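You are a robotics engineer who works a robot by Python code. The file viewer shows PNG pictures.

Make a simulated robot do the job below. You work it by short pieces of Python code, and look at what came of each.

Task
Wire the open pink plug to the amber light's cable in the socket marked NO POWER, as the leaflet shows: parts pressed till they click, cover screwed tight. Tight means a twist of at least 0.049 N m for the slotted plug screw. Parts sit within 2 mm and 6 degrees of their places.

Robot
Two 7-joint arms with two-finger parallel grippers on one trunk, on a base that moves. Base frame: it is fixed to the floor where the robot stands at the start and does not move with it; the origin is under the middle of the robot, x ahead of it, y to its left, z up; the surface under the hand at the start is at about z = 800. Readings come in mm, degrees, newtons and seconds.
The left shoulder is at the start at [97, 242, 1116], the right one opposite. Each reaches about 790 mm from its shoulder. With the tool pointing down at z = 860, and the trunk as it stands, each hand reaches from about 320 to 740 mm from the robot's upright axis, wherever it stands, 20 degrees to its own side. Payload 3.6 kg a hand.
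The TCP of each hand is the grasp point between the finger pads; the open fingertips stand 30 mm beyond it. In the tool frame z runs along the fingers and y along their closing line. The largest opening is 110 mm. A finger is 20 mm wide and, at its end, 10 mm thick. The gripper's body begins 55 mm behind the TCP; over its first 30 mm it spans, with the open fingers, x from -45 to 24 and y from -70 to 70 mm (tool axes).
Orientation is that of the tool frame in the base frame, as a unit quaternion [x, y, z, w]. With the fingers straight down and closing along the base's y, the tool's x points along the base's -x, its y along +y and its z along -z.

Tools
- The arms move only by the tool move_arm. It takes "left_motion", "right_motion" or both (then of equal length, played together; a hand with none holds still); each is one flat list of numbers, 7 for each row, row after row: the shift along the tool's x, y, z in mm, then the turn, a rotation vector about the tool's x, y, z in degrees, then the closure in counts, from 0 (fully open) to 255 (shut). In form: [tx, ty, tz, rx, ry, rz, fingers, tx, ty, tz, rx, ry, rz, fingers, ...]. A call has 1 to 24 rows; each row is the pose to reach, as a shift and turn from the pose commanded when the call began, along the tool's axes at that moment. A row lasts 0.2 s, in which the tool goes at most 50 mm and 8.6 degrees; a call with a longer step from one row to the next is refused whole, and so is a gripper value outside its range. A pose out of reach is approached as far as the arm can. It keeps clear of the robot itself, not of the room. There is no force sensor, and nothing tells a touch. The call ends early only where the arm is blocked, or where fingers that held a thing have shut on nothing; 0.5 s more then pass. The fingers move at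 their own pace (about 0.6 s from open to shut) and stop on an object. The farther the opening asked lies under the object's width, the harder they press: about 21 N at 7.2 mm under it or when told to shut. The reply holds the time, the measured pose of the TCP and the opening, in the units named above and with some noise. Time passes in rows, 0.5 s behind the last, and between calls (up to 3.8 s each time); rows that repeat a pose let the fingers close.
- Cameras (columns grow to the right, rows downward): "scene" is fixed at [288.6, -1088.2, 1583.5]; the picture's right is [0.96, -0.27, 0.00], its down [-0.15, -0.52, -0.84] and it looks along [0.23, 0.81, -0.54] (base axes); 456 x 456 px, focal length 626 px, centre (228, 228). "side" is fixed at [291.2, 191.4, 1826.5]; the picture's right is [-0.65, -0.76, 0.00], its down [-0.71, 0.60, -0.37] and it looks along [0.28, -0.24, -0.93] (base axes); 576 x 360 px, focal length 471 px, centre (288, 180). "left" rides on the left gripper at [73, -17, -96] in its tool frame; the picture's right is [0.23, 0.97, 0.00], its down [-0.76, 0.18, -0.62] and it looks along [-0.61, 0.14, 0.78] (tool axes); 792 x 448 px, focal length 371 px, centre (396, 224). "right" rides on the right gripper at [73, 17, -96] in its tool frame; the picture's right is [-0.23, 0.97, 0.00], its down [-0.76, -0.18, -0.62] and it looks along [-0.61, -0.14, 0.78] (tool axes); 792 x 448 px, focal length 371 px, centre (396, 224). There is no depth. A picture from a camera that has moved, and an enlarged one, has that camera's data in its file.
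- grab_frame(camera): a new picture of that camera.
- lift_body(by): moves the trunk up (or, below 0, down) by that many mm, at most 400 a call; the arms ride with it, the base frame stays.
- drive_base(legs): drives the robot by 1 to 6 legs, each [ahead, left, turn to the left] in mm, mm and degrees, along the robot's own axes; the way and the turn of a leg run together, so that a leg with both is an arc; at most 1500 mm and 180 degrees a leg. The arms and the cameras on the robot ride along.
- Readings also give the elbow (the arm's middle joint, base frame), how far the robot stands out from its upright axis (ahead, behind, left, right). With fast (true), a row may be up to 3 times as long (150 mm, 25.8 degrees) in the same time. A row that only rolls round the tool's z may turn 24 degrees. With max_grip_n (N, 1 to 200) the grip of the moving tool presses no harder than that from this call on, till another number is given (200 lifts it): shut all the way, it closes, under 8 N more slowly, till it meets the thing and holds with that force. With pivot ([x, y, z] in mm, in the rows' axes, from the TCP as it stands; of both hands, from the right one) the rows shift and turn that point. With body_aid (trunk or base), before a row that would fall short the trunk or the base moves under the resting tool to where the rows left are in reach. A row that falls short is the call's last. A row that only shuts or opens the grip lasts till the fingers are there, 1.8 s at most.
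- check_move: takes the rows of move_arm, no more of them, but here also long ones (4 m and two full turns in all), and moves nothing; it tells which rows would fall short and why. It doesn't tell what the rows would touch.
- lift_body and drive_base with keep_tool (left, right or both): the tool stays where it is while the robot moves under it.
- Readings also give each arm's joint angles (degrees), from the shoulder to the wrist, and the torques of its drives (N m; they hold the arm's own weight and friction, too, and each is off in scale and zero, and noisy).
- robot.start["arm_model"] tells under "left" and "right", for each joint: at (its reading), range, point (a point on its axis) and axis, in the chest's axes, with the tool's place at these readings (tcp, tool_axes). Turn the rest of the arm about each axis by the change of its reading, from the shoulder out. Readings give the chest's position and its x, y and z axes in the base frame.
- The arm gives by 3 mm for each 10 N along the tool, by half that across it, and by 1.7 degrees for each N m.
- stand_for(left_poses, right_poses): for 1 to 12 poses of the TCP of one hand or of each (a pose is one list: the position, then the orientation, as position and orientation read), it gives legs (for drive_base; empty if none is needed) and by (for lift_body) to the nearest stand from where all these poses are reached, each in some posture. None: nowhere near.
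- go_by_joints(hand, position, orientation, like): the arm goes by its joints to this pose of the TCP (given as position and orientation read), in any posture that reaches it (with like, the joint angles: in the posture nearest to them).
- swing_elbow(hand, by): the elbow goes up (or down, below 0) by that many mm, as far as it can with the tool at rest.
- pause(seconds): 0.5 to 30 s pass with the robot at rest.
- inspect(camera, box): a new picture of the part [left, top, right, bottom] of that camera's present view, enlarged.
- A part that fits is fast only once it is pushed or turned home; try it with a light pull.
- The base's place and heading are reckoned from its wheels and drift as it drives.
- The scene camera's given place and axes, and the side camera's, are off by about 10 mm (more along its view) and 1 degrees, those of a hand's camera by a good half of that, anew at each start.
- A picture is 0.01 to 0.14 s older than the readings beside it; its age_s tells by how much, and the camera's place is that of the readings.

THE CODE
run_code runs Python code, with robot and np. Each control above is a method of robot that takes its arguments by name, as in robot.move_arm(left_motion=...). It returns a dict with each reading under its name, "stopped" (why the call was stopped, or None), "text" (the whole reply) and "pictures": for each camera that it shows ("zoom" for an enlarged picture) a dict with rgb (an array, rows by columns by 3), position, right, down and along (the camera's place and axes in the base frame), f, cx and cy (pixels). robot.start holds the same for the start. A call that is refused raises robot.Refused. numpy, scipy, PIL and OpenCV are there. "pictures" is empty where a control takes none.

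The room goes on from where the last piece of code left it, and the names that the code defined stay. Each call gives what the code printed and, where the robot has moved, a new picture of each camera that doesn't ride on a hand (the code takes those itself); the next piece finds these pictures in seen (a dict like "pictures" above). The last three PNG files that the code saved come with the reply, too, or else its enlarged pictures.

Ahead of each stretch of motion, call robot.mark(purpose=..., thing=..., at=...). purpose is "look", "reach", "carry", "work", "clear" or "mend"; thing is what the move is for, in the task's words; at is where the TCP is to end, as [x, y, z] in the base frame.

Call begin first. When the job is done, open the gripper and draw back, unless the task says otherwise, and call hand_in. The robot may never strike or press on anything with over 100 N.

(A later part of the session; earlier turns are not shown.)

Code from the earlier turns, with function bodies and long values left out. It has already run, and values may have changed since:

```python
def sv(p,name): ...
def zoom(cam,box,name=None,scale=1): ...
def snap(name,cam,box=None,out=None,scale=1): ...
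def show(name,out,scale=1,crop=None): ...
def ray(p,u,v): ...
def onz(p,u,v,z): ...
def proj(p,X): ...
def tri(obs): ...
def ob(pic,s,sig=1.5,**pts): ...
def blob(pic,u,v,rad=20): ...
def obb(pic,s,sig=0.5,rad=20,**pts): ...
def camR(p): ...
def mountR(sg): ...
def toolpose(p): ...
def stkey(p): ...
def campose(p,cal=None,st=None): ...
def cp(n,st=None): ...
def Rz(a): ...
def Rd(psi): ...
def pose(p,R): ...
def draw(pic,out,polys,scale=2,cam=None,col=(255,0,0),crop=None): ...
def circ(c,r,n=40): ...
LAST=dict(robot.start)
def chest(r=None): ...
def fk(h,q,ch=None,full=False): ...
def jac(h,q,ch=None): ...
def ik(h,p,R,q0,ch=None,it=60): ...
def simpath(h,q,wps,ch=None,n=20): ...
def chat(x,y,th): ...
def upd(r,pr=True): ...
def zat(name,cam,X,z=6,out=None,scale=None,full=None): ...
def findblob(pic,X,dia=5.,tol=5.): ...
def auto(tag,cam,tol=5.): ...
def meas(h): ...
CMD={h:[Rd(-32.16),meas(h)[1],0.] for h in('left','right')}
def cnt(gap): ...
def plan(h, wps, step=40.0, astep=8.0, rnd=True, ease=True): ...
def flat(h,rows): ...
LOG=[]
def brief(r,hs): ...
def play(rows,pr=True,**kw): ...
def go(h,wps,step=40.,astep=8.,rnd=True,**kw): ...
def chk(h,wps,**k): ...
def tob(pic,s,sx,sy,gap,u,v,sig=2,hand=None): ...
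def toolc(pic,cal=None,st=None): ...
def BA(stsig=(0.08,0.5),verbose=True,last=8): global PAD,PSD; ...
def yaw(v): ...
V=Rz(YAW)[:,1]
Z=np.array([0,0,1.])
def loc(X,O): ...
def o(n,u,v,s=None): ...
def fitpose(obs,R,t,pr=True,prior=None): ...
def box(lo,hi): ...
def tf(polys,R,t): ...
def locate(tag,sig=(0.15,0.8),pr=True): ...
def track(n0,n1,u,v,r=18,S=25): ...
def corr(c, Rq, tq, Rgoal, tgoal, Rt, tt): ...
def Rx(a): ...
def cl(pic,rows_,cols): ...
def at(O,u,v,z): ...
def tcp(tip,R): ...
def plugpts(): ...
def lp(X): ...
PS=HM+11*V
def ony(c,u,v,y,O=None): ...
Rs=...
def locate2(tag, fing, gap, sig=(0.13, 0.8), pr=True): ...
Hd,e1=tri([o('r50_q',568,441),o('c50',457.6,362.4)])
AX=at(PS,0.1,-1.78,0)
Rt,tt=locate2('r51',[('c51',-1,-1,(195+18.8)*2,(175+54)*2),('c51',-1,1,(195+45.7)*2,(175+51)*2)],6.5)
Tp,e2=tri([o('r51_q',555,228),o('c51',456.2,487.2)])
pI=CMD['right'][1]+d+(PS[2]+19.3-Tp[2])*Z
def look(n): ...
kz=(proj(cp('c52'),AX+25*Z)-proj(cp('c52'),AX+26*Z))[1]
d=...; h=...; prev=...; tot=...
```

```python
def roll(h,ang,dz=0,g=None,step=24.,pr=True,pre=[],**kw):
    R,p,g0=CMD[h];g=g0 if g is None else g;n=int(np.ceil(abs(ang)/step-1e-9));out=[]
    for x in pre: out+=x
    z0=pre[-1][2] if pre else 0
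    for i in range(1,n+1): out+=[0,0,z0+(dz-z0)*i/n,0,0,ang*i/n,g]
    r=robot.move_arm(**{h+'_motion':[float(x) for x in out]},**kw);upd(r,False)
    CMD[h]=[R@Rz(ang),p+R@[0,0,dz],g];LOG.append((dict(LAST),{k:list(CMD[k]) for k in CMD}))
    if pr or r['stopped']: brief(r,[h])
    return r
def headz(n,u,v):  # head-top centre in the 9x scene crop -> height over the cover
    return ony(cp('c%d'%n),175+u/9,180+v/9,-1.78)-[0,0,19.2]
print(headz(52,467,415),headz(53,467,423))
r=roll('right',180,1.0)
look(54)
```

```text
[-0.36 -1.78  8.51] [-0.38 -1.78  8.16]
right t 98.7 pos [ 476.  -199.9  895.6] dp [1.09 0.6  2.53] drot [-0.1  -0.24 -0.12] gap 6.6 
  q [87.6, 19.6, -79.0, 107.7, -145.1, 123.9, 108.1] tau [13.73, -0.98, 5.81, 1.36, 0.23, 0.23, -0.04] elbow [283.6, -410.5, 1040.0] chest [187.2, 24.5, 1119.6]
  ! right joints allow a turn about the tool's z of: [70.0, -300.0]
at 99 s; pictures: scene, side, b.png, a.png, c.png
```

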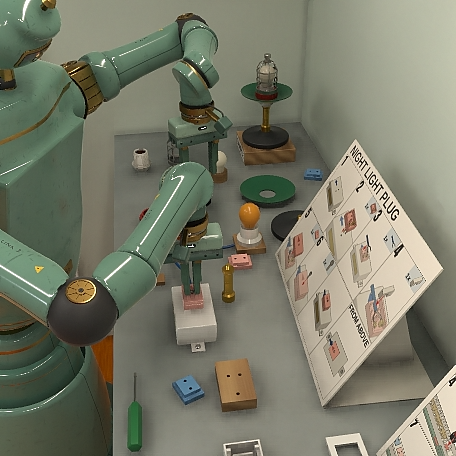

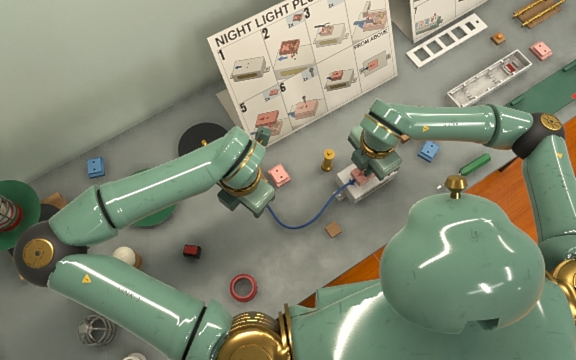

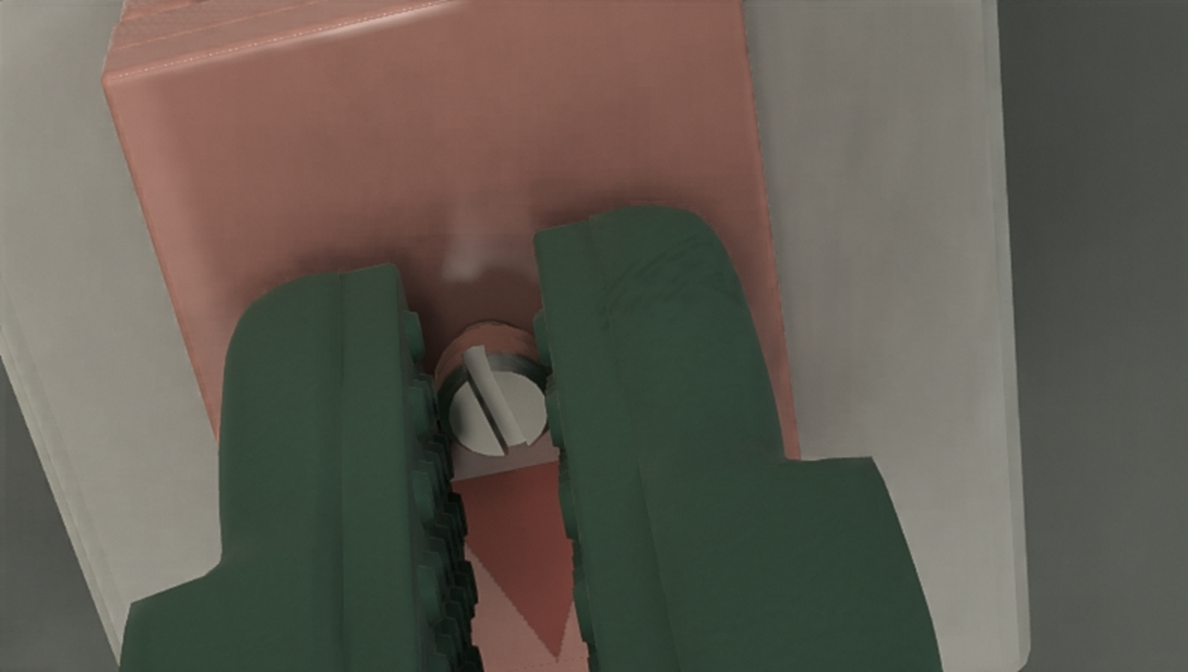

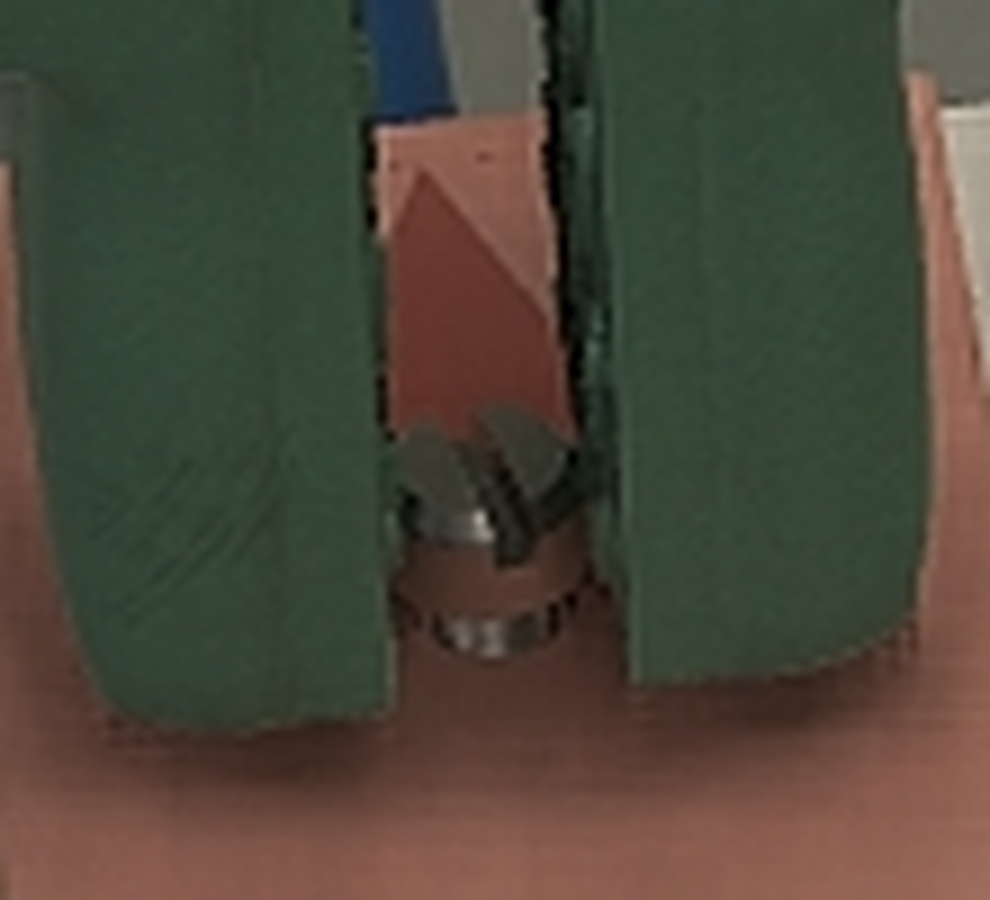

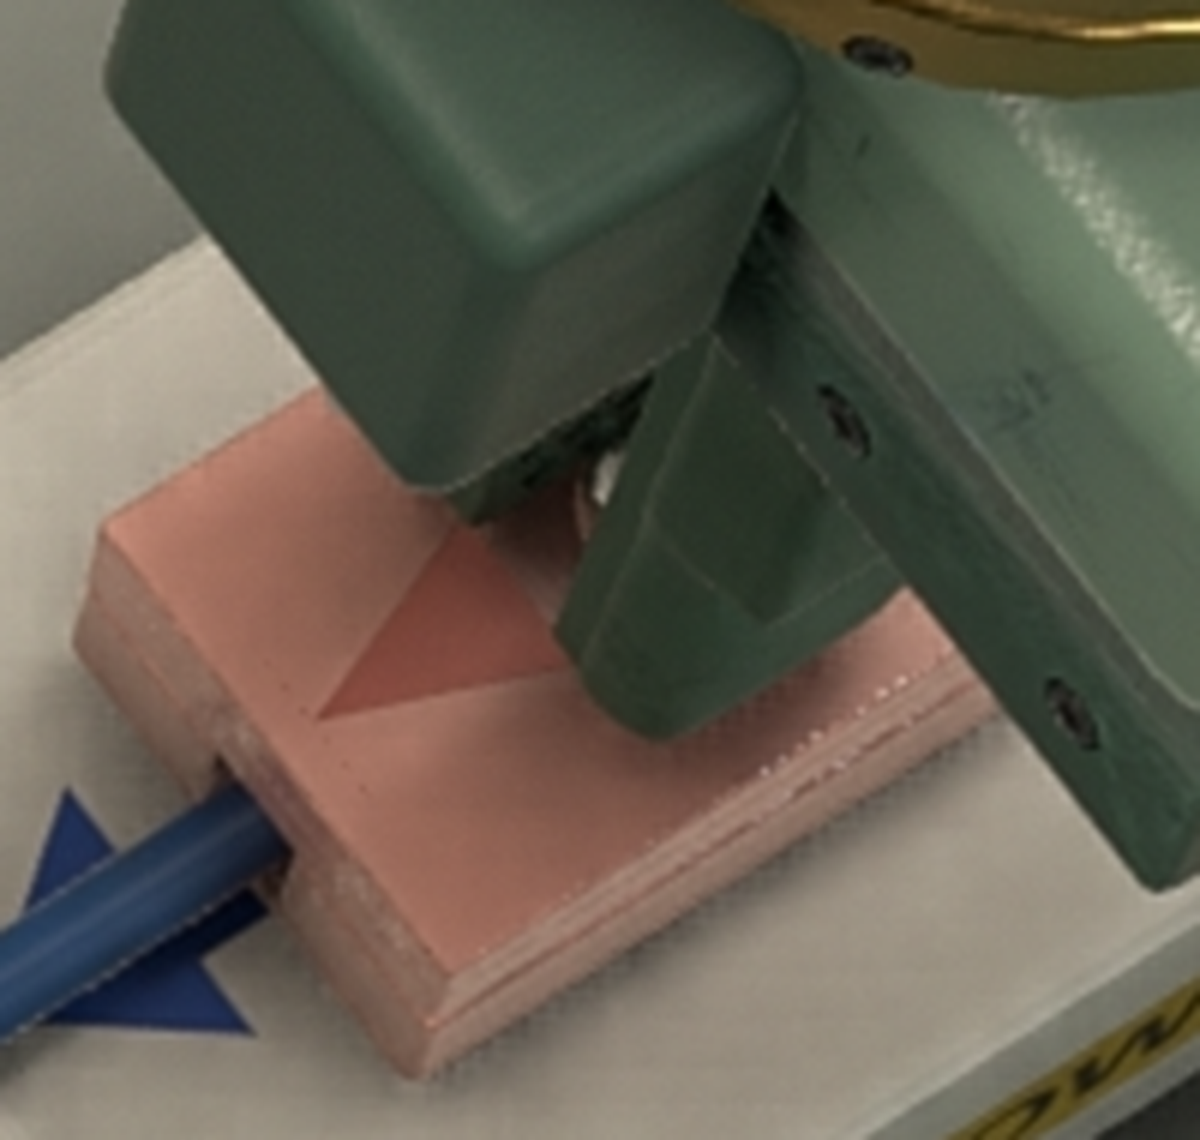

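```python
print(headz(54,487,461))
r=roll('right',60,0.3,pr=False)
r=roll('right',-330,0,g=cnt(14),pre=[[0,0,0,0,0,0,cnt(14)]])
look(55)
```

```text
[ 0.23 -1.78  6.44]
right t 103.3 pos [ 475.4 -200.3  892.9] dp [0.49 0.2  0.13] drot [-0.12 -0.11  0.24] gap 14.4 
  q [117.3, 16.7, -112.2, 107.5, -104.7, 81.9, -142.0] tau [14.02, 0.84, 6.58, -1.08, 0.02, -0.04, -0.09] elbow [293.7, -403.4, 1183.0] chest [186.2, 26.2, 1117.1]
  ! right joints allow a turn about the tool's z of: [340.0, -30.0]
at 103 s; pictures: scene, side, b.png, a.png, c.png
```

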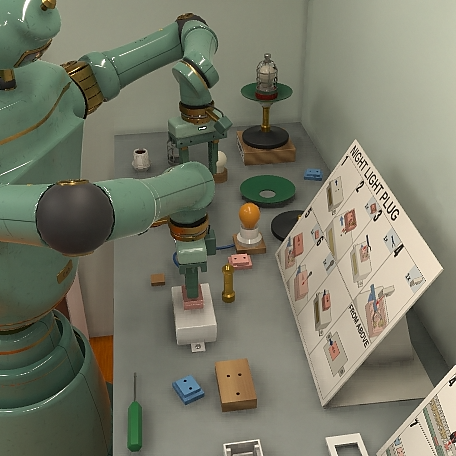

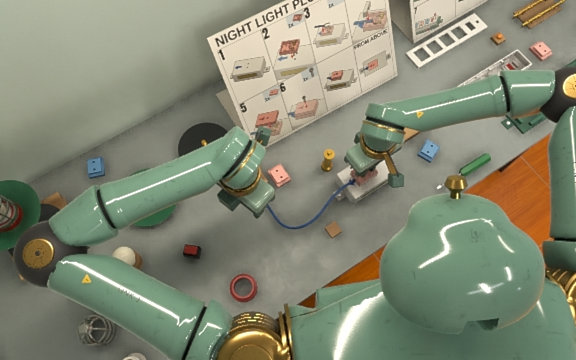

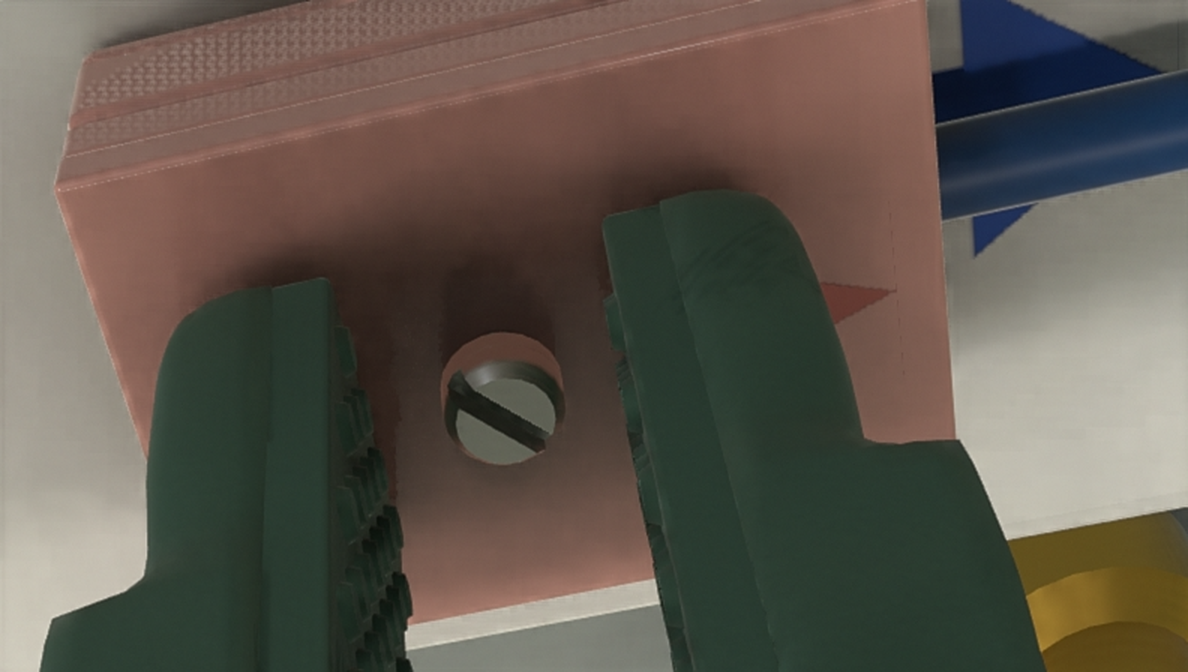

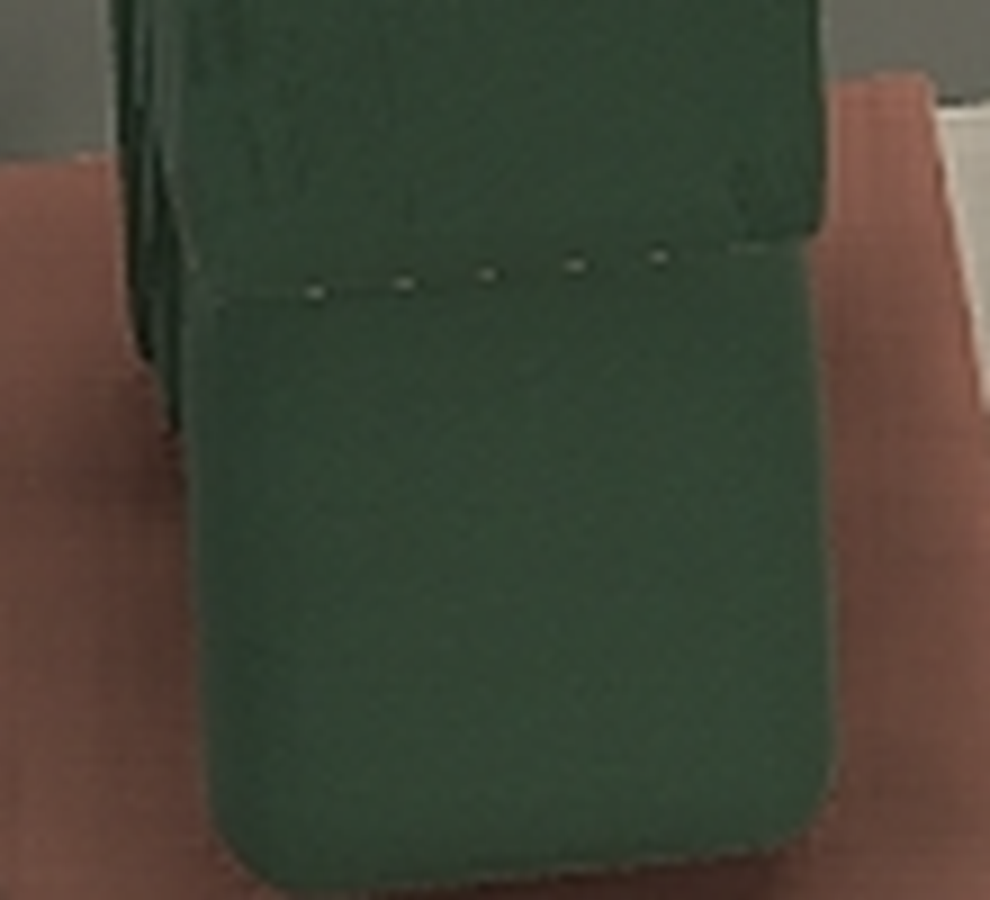

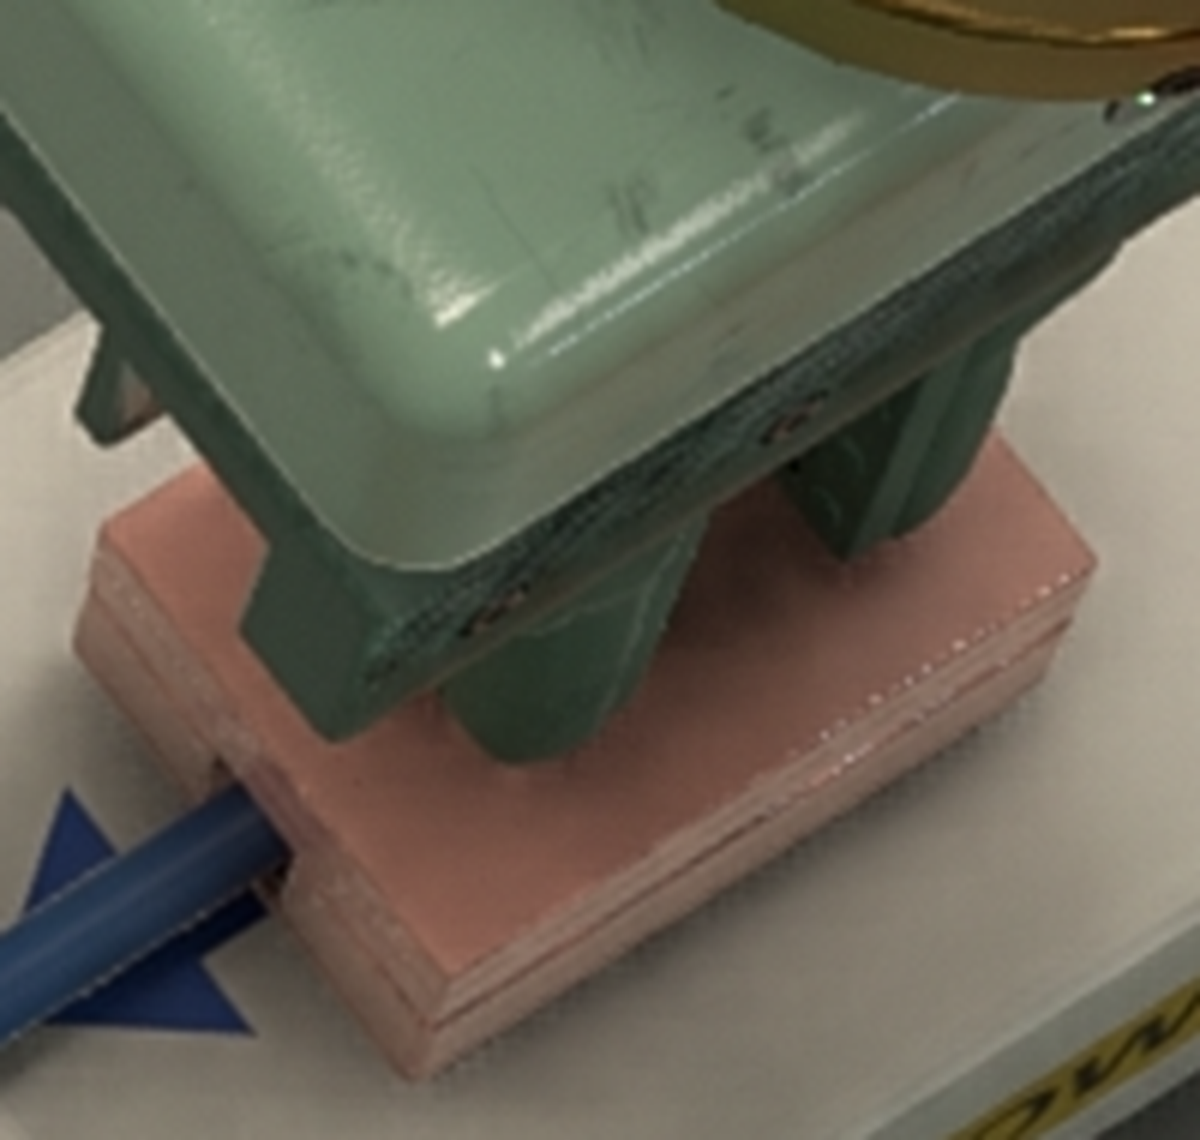

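```python
def slot(n,A_,B_,z=25):
    return yaw(onz(*o(n,*A_),PS[2]+z)-onz(*o(n,*B_),PS[2]+z))%180
print('slot',slot('r53_q',(478,376),(492,456)),slot('r54_q',(470,380),(506,455)),slot('r55_q',(458,404),(541,452)))
R,p,_=CMD['right'];CMD['right']=[R,p,_]
r=play({'right':[(p+0.3*R[:,1],R,cnt(14)),(p+0.3*R[:,1],R,255)]},pr=False)
r=roll('right',270,1.2)
look(56)
```

```text
slot 80.05440161512885 93.35325373344457 36.049856164097264
right t 106.8 pos [ 475.2 -200.2  892.9] dp [0.26 0.   1.33] drot [-0.09 -0.08 -0.45] gap 6.6 
  q [92.1, 20.2, -84.3, 107.4, -137.8, 116.6, 113.1] tau [14.24, 0.44, 6.91, 0.88, -0.11, -0.1, -0.01] elbow [284.5, -414.2, 1062.2] chest [186.5, 25.2, 1119.5]
  ! right joints allow a turn about the tool's z of: [70.0, -300.0]
at 107 s; pictures: scene, side, b.png, a.png, c.png
```

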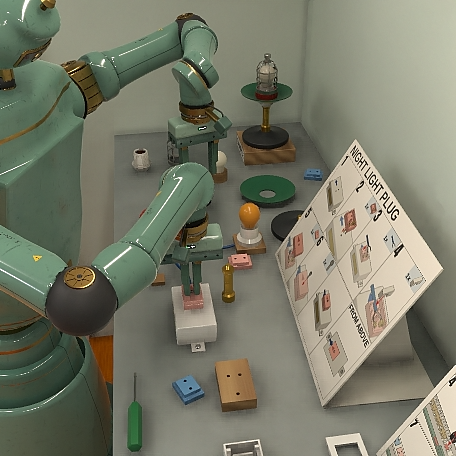

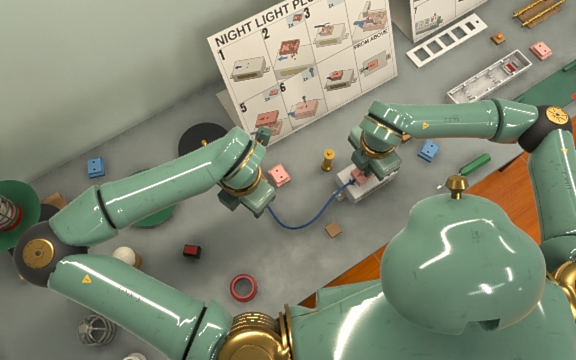

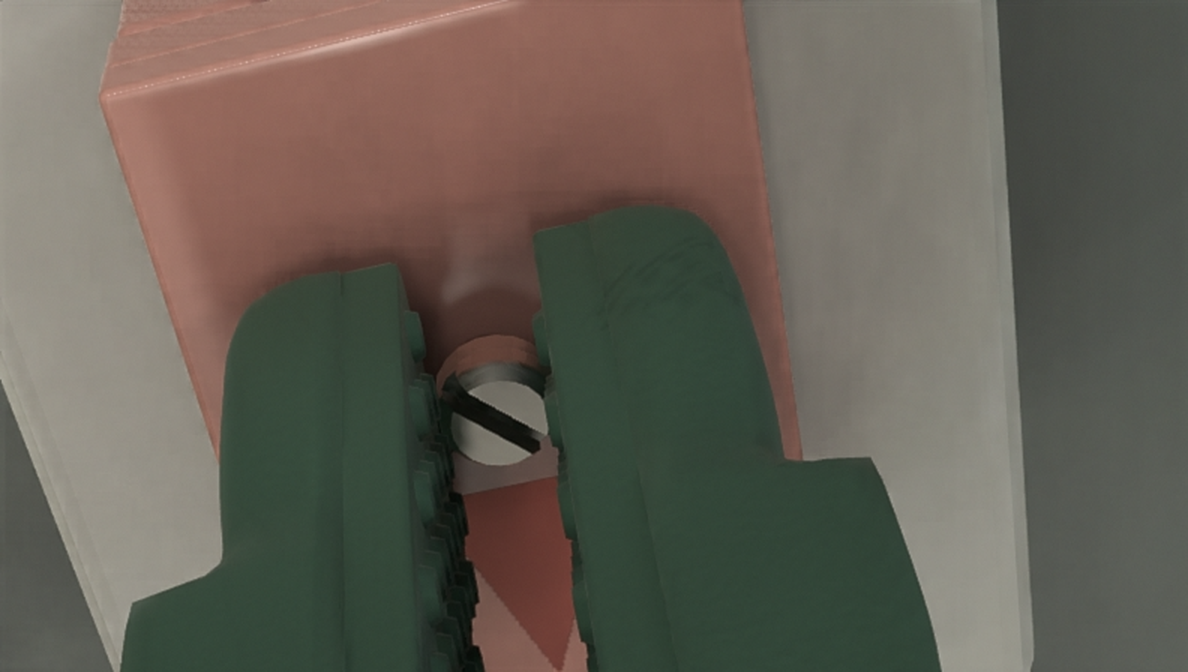

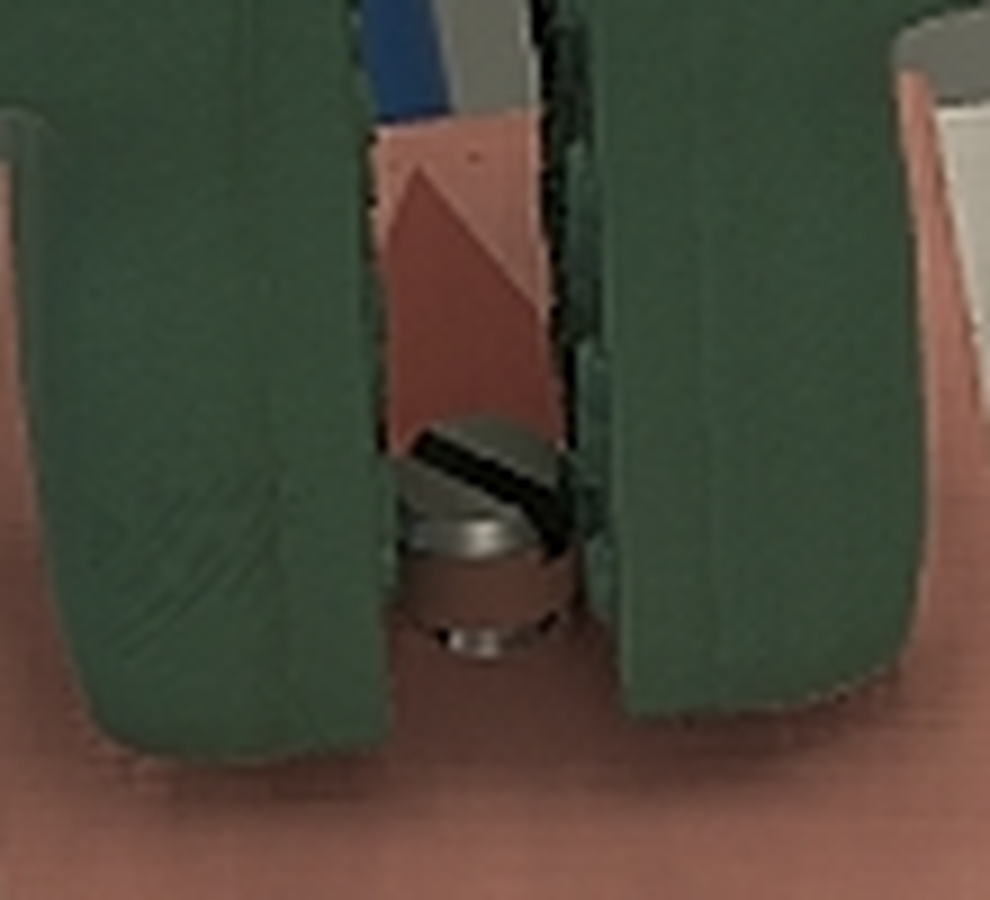

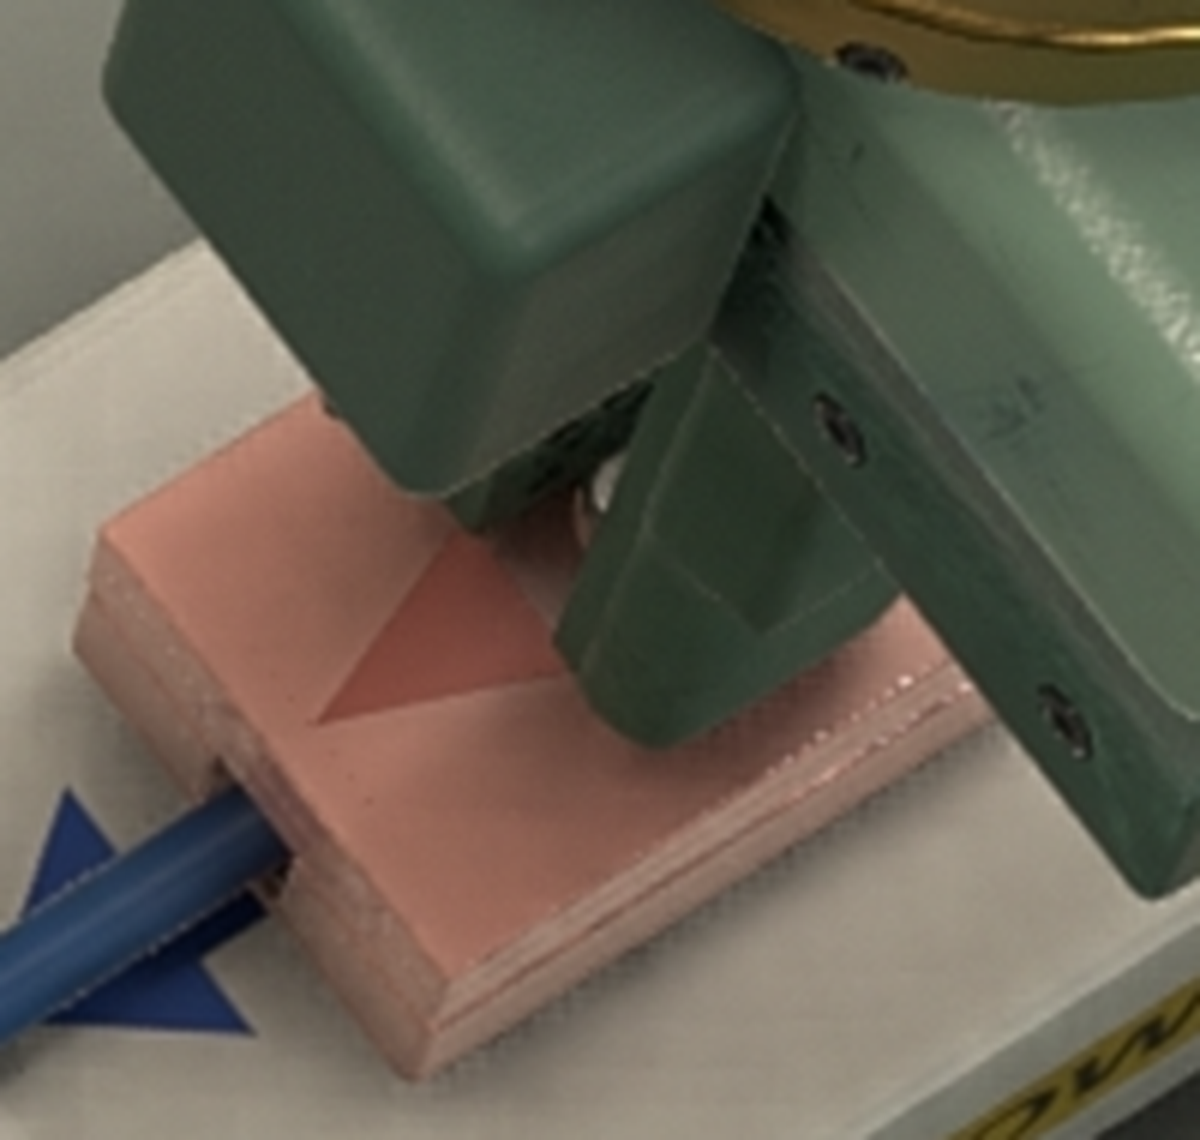

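```python
print(headz(56,482,475))
OPEN=[[0,0,0,0,0,0,cnt(14)]];SHUT=[[0,0,0,0,0,0,255]]
r=roll('right',60,0,pr=False)
r=roll('right',-336,0,g=cnt(14),pre=OPEN,pr=False);assert not r['stopped']
r=roll('right',336,0.3,g=255,pre=SHUT);assert not r['stopped']
r=roll('right',-336,0,g=cnt(14),pre=OPEN,pr=False);assert not r['stopped']
snap('r57a_q','right',[340,105,538,217])
r=roll('right',276,0.3,g=255,pre=SHUT)
look(57);show('r57a_q','c.png',1.5)
```

```text
[ 0.03 -1.78  5.85]
right t 115.5 pos [ 474.4 -199.7  892.4] dp [-0.54  0.5   1.13] drot [-0.18 -0.27 -0.27] gap 6.3 
  q [85.7, 19.3, -77.1, 107.9, -148.5, 126.8, 166.1] tau [14.32, -0.21, 7.03, 1.76, 0.37, 0.23, -0.1] elbow [281.1, -411.4, 1034.4] chest [188.3, 25.6, 1118.3]
  ! right joints allow a turn about the tool's z of: [10.0, -360.0]
right t 122.2 pos [ 475.4 -200.7  891.7] dp [ 0.46 -0.5   0.73] drot [-0.09 -0.08 -0.45] gap 6.3 
  q [93.2, 20.3, -85.7, 107.6, -136.1, 114.8, 114.4] tau [15.16, -1.61, 7.39, 0.62, 0.4, -0.02, -0.04] elbow [285.1, -417.7, 1070.8] chest [188.0, 25.4, 1118.5]
  ! right joints allow a turn about the tool's z of: [70.0, -300.0]
at 122 s; pictures: scene, side, b.png, a.png, c.png
```

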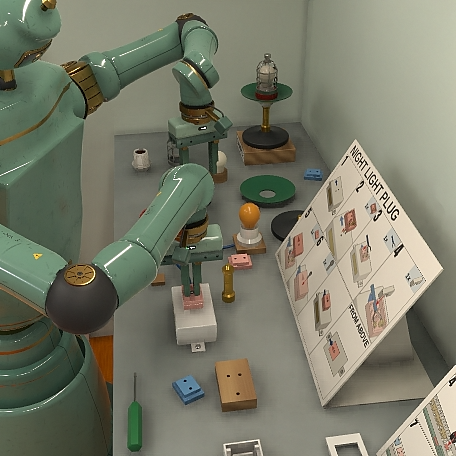

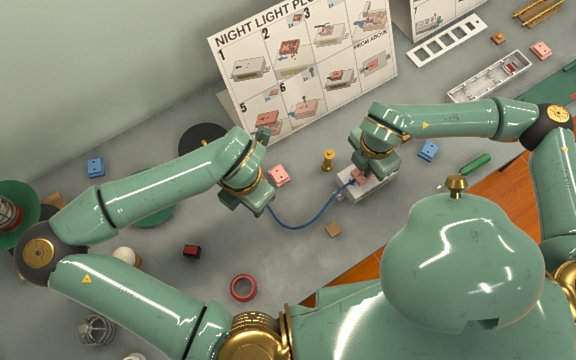

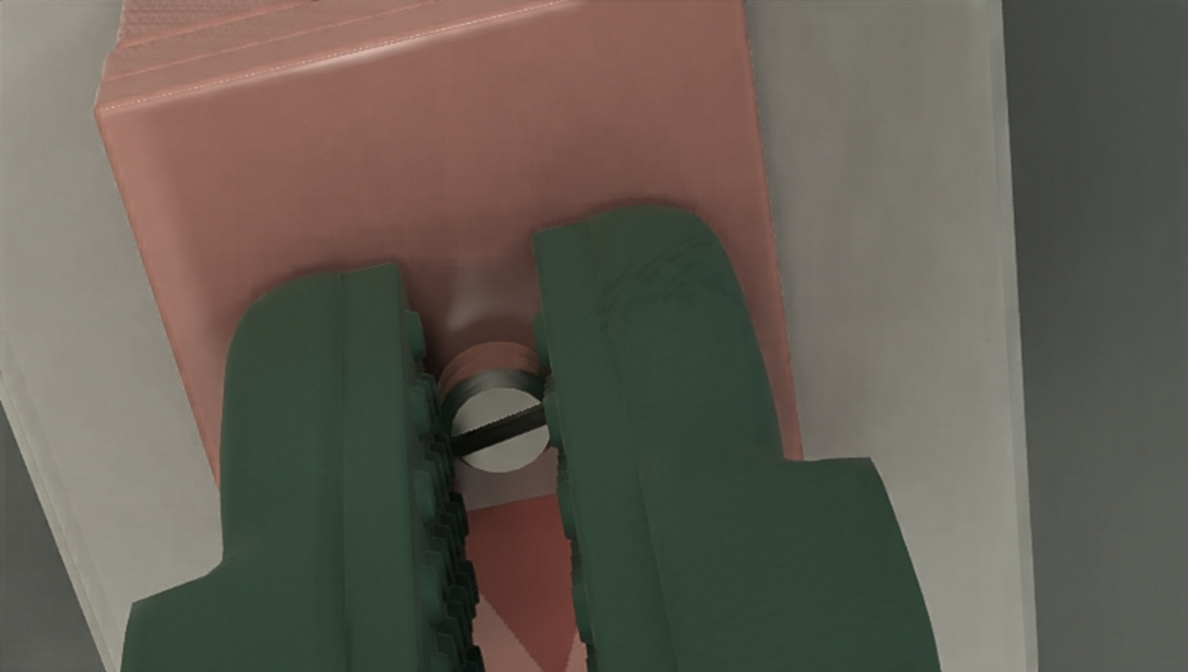

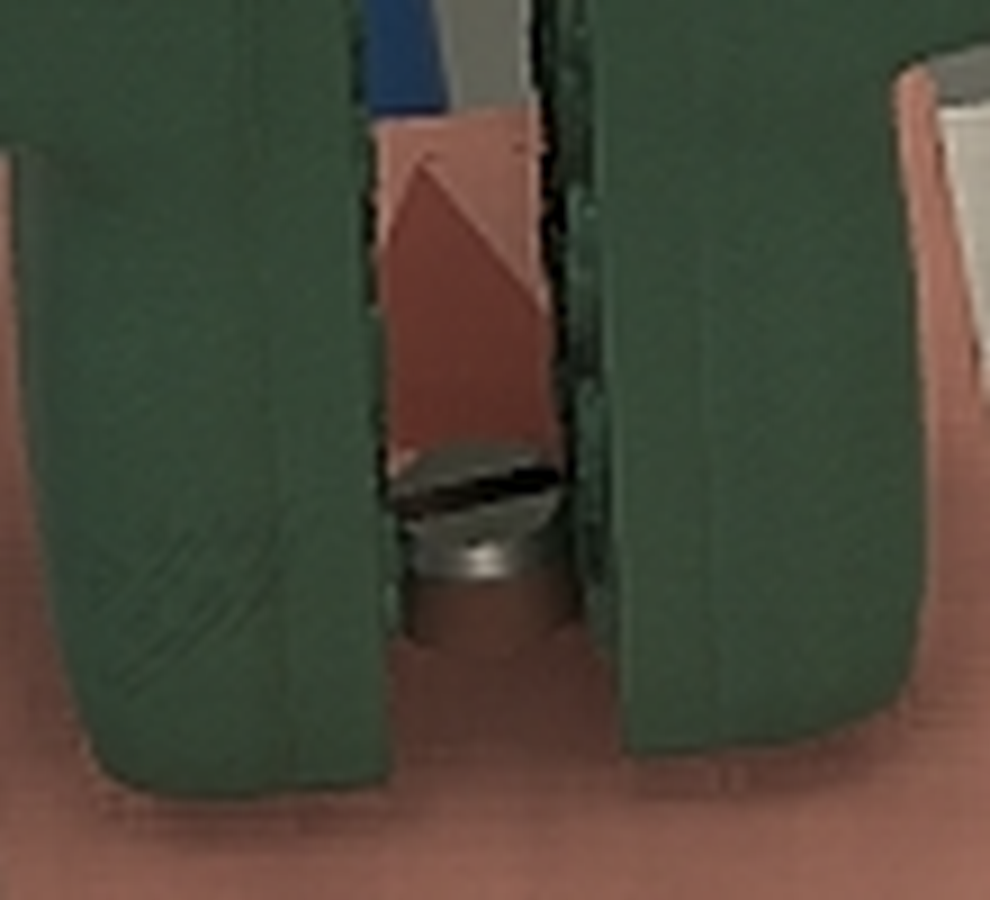

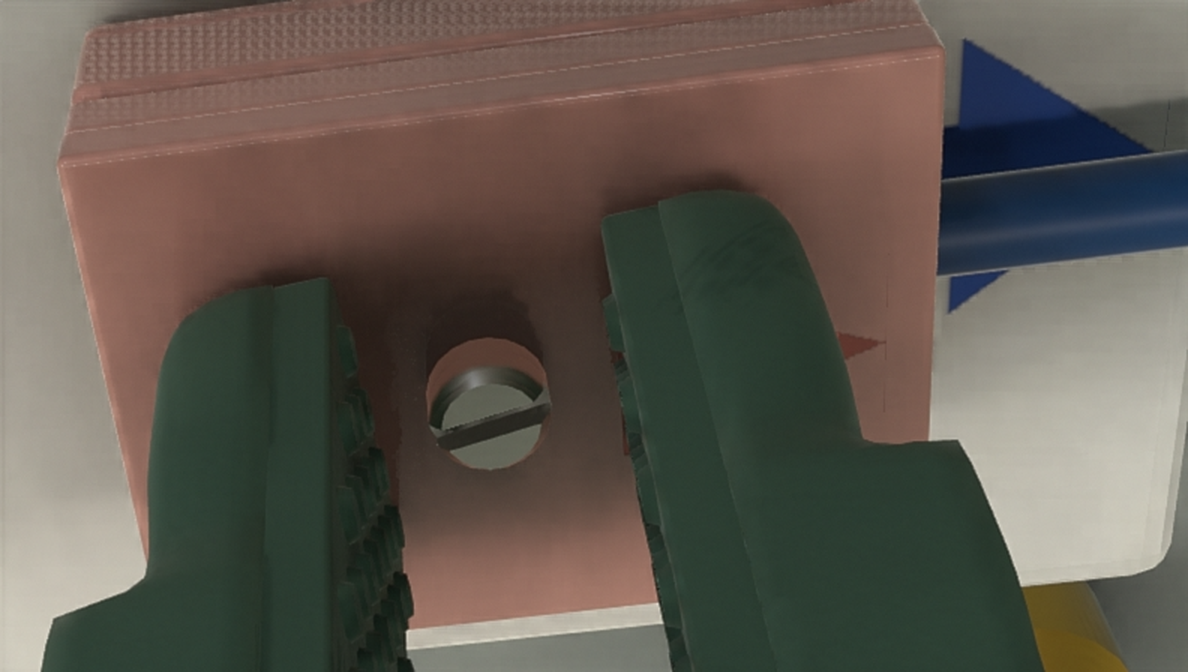

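```python
import inspect as _i
look(58)
print({k:v for k,v in LAST.items() if k not in('text','pictures')})
```

```text
{'stopped': None, 'clock': 122.2, 'left_position': [557.2, 59.0, 987.3], 'left_orientation': [0.766, -0.642, 0.0, 0.0], 'left_finger_gap': 50.6, 'left_joint angles': [121.2, 59.9, -96.6, 135.1, -112.1, 109.9, -8.7], 'left_joint torques': [13.19, -2.27, 5.11, -0.06, -0.13, -0.09, -0.04], 'left_elbow': [612.5, 344.4, 1168.7], 'right_position': [475.4, -200.7, 891.7], 'right_orientation': [-0.656, 0.755, -0.001, 0.0], 'right_finger_gap': 6.3, 'right_joint angles': [93.2, 20.3, -85.7, 107.6, -136.1, 114.8, 114.4], 'right_joint torques': [15.16, -1.61, 7.39, 0.62, 0.4, -0.02, -0.04], 'right_elbow': [285.1, -417.7, 1070.8], 'trunk travel left (down, up)': [-232.0, 531.0], 'robot x, y, heading': [119.0, 66.9, -32.4], 'stands out': [504.0, 315.0, 561.0, 378.0], 'chest position': [188.0, 25.4, 1118.5], 'chest axes': [[0.8267, -0.5195, -0.2162], [0.5321, 0.8467, 0.0], [0.1831, -0.1151, 0.9763]], 'arm_model': {'left': {'at': [132.17, 28.58, -87.4, 124.4, -93.45, 108.04, -118.36], 'range': [[-66.0, 170.0], [-23.0, 147.0], [-147.0, 147.0], [2.0, 144.0], [-164.0, 164.0], [-164.0, 164.0], [-172.0, 172.0]], 'point': [[19.4, 173.8, 0.2], [19.4, 241.8, 0.1], [80.2, 286.6, 55.4], [231.8, 365.5, 194.5], [243.5, 270.9, 210.8], [223.7, 76.2, 202.9], [235.5, 76.2, 149.2]], 'axis': [[0.0, -1.0, 0.0001], [-0.6718, 0.0001, 0.7408], [-0.6505, -0.4784, -0.5899], [0.6872, -0.04, -0.7254], [0.1007, 0.9941, 0.0406], [0.6365, 0.4121, 0.652], [-0.2147, -0.0001, 0.9767]], 'slides': [False, False, False, False, False, False, False], 'tcp': [264.5, 76.2, 17.3], 'tool_axes': [[-0.9767, -0.0011, -0.2147], [-0.001, 1.0, -0.0002], [0.2147, 0.0001, -0.9767]]}, 'right': {'at': [131.9, 54.02, -76.9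, 124.43, -106.54, 139.41, -154.74], 'range': [[-66.0, 170.0], [-23.0, 147.0], [-147.0, 147.0], [2.0, 144.0], [-164.0, 164.0], [-164.0, 164.0], [-172.0, 172.0]], 'point': [[19.3, -173.6, 0.2], [19.3, -241.6, 0.2], [60.3, -317.4, 36.9], [168.4, -477.4, 143.0], [196.4, -401.8, 196.3], [218.2, -219.7, 265.1], [230.0, -219.7, 211.4]], 'axis': [[0.0, -1.0, 0.0001], [0.6683, -0.0001, -0.7439], [0.4371, -0.8092, 0.3927], [-0.7873, -0.1331, 0.6021], [0.1116, 0.9295, 0.3514], [-0.2535, 0.7832, -0.5678], [0.2146, 0.0, -0.9767]], 'slides': [False, False, False, False, False, False, False], 'tcp': [259.0, -219.7, 79.5], 'tool_axes': [[-0.9767, 0.0002, -0.2146], [0.0002, 1.0, 0.0], [0.2146, 0.0, -0.9767]]}}, "right joints allow a turn about the tool's z of": [70.0, -300.0], 'stopped in row 9 (right hand)': 'the held thing left the tool; the commanded pose is now the measured one', "left joints allow a turn about the tool's z of": [160.0, -210.0]}
at 122 s; pictures: b.png, a.png, c.png
```

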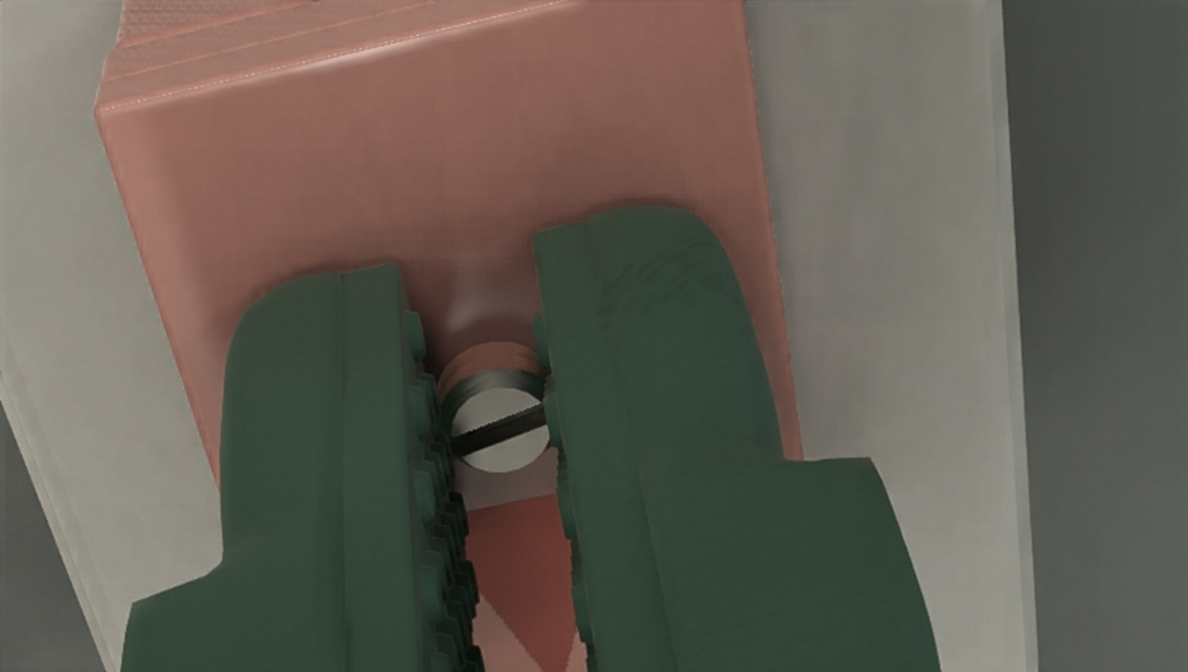

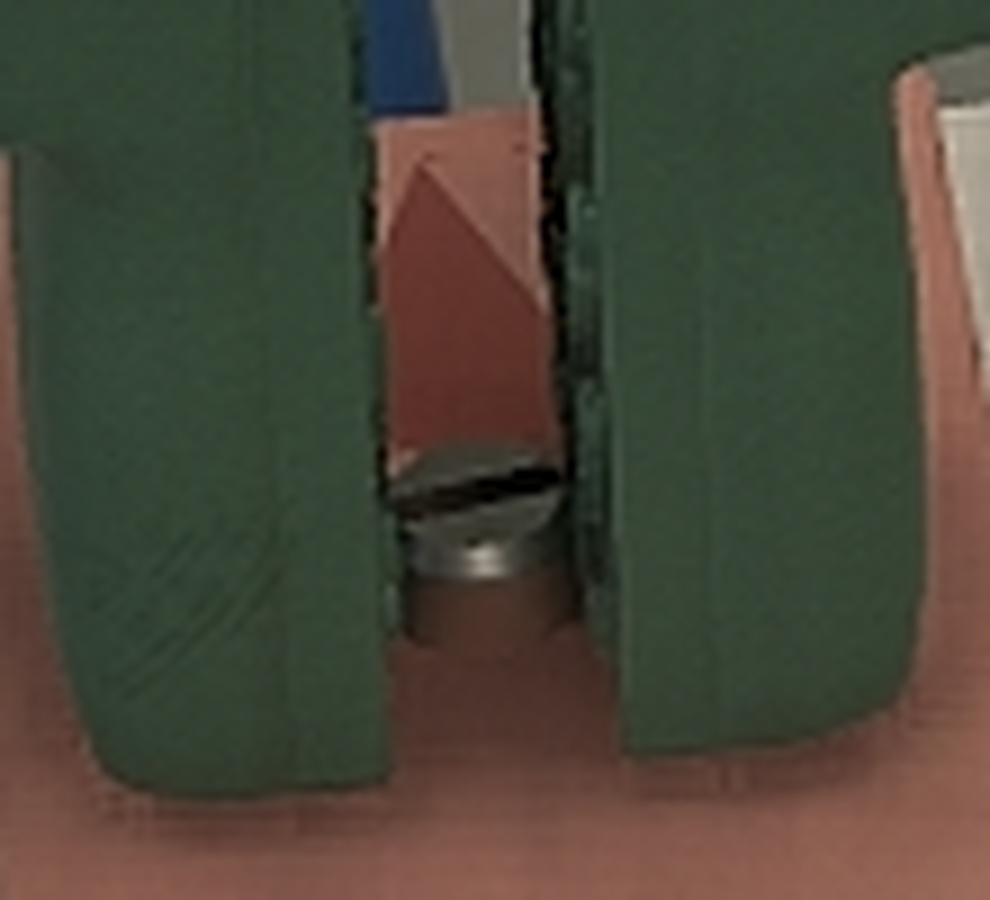

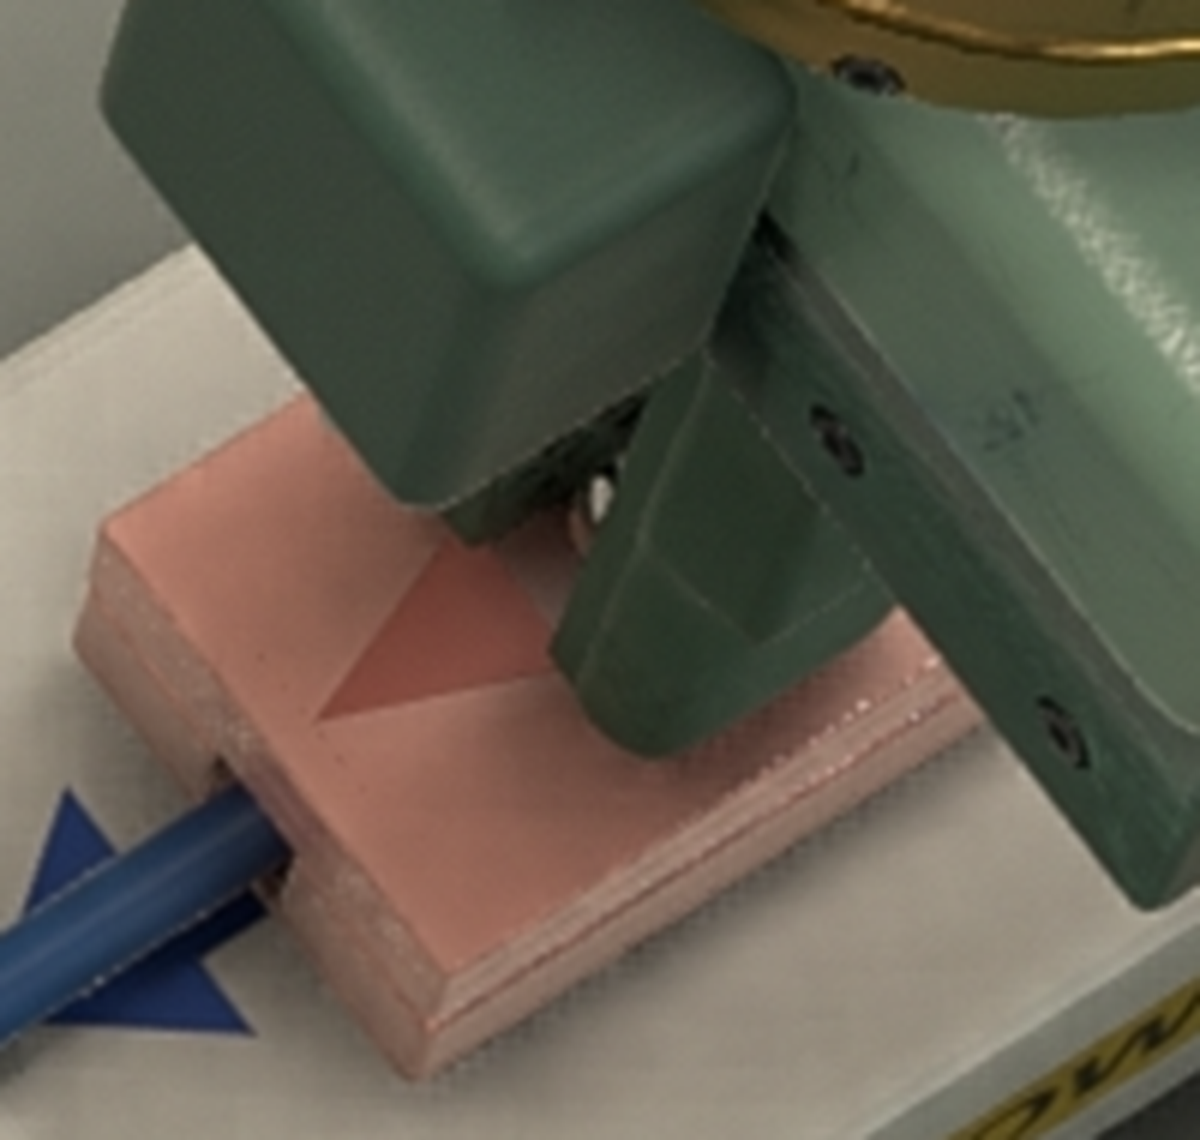

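```python
robot.mark(purpose='work',thing='slotted plug screw',at=[float(x) for x in CMD['right'][1]])
r=roll('right',60,0)
if not r['stopped']: r=roll('right',-336,0,g=cnt(14),pre=OPEN)
if not r['stopped']:
    r=roll('right',96,0,g=255,pre=SHUT)
    snap('r59a_q','right',[340,105,538,217],'c.png',1.5)
    zat('c59a','scene',PS+25*Z,6)
if not r['stopped']: r=roll('right',180,0)
snap('r59','right');snap('r59_q','right',[340,105,538,217],'b.png',1.5);zat('c59','scene',PS+25*Z,6);show('c59','a.png',9,(175,180,285,280))
```

```text
right t 123.4 pos [ 475.5 -200.9  891.8] dp [ 0.56 -0.7   0.83] drot [ 0.13 -0.09 -0.27] gap 6.3 
  q [85.7, 19.3, -77.2, 107.5, -147.8, 126.2, 166.2] tau [14.89, -0.45, 7.57, 1.24, -0.18, -0.44, -0.06] elbow [281.7, -408.8, 1033.4] chest [187.8, 25.6, 1118.5]
  ! right joints allow a turn about the tool's z of: [10.0, -360.0]
right t 127.1 pos [ 475.4 -200.5  891.7] dp [ 0.46 -0.3   0.73] drot [-0.   -0.11  0.2 ] gap 14.1 
  q [118.5, 16.2, -113.8, 107.5, -103.0, 79.7, -147.2] tau [13.8, 1.38, 6.34, -1.67, 0.03, -0.04, -0.09] elbow [295.1, -400.4, 1187.9] chest [187.9, 25.9, 1118.5]
  ! right joints allow a turn about the tool's z of: [350.0, -20.0]
right t 128.9 pos [ 475.7 -200.5  891.8] dp [ 0.76 -0.3   0.83] drot [-0.25 -0.06 -0.12] gap 5.9 
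  q [112.1, 18.2, -106.7, 107.4, -111.3, 88.7, -53.1] tau [14.73, -0.24, 7.25, -0.67, 0.46, 0.1, -0.02] elbow [291.0, -409.8, 1157.9] chest [188.0, 25.4, 1118.8]
  ! right joints allow a turn about the tool's z of: [250.0, -120.0]
right t 131.3 pos [ 475.8 -200.4  892.1] dp [ 0.86 -0.2   1.13] drot [-0.09 -0.08 -0.12] gap 6.5 
  q [93.7, 20.2, -86.3, 107.3, -135.2, 113.9, 114.6] tau [14.44, -1.04, 6.43, 0.74, 0.35, 0.14, -0.05] elbow [286.9, -414.7, 1069.0] chest [186.2, 26.1, 1119.1]
  ! right joints allow a turn about the tool's z of: [70.0, -300.0]
at 131 s; pictures: scene, side, c.png, b.png, a.png
```

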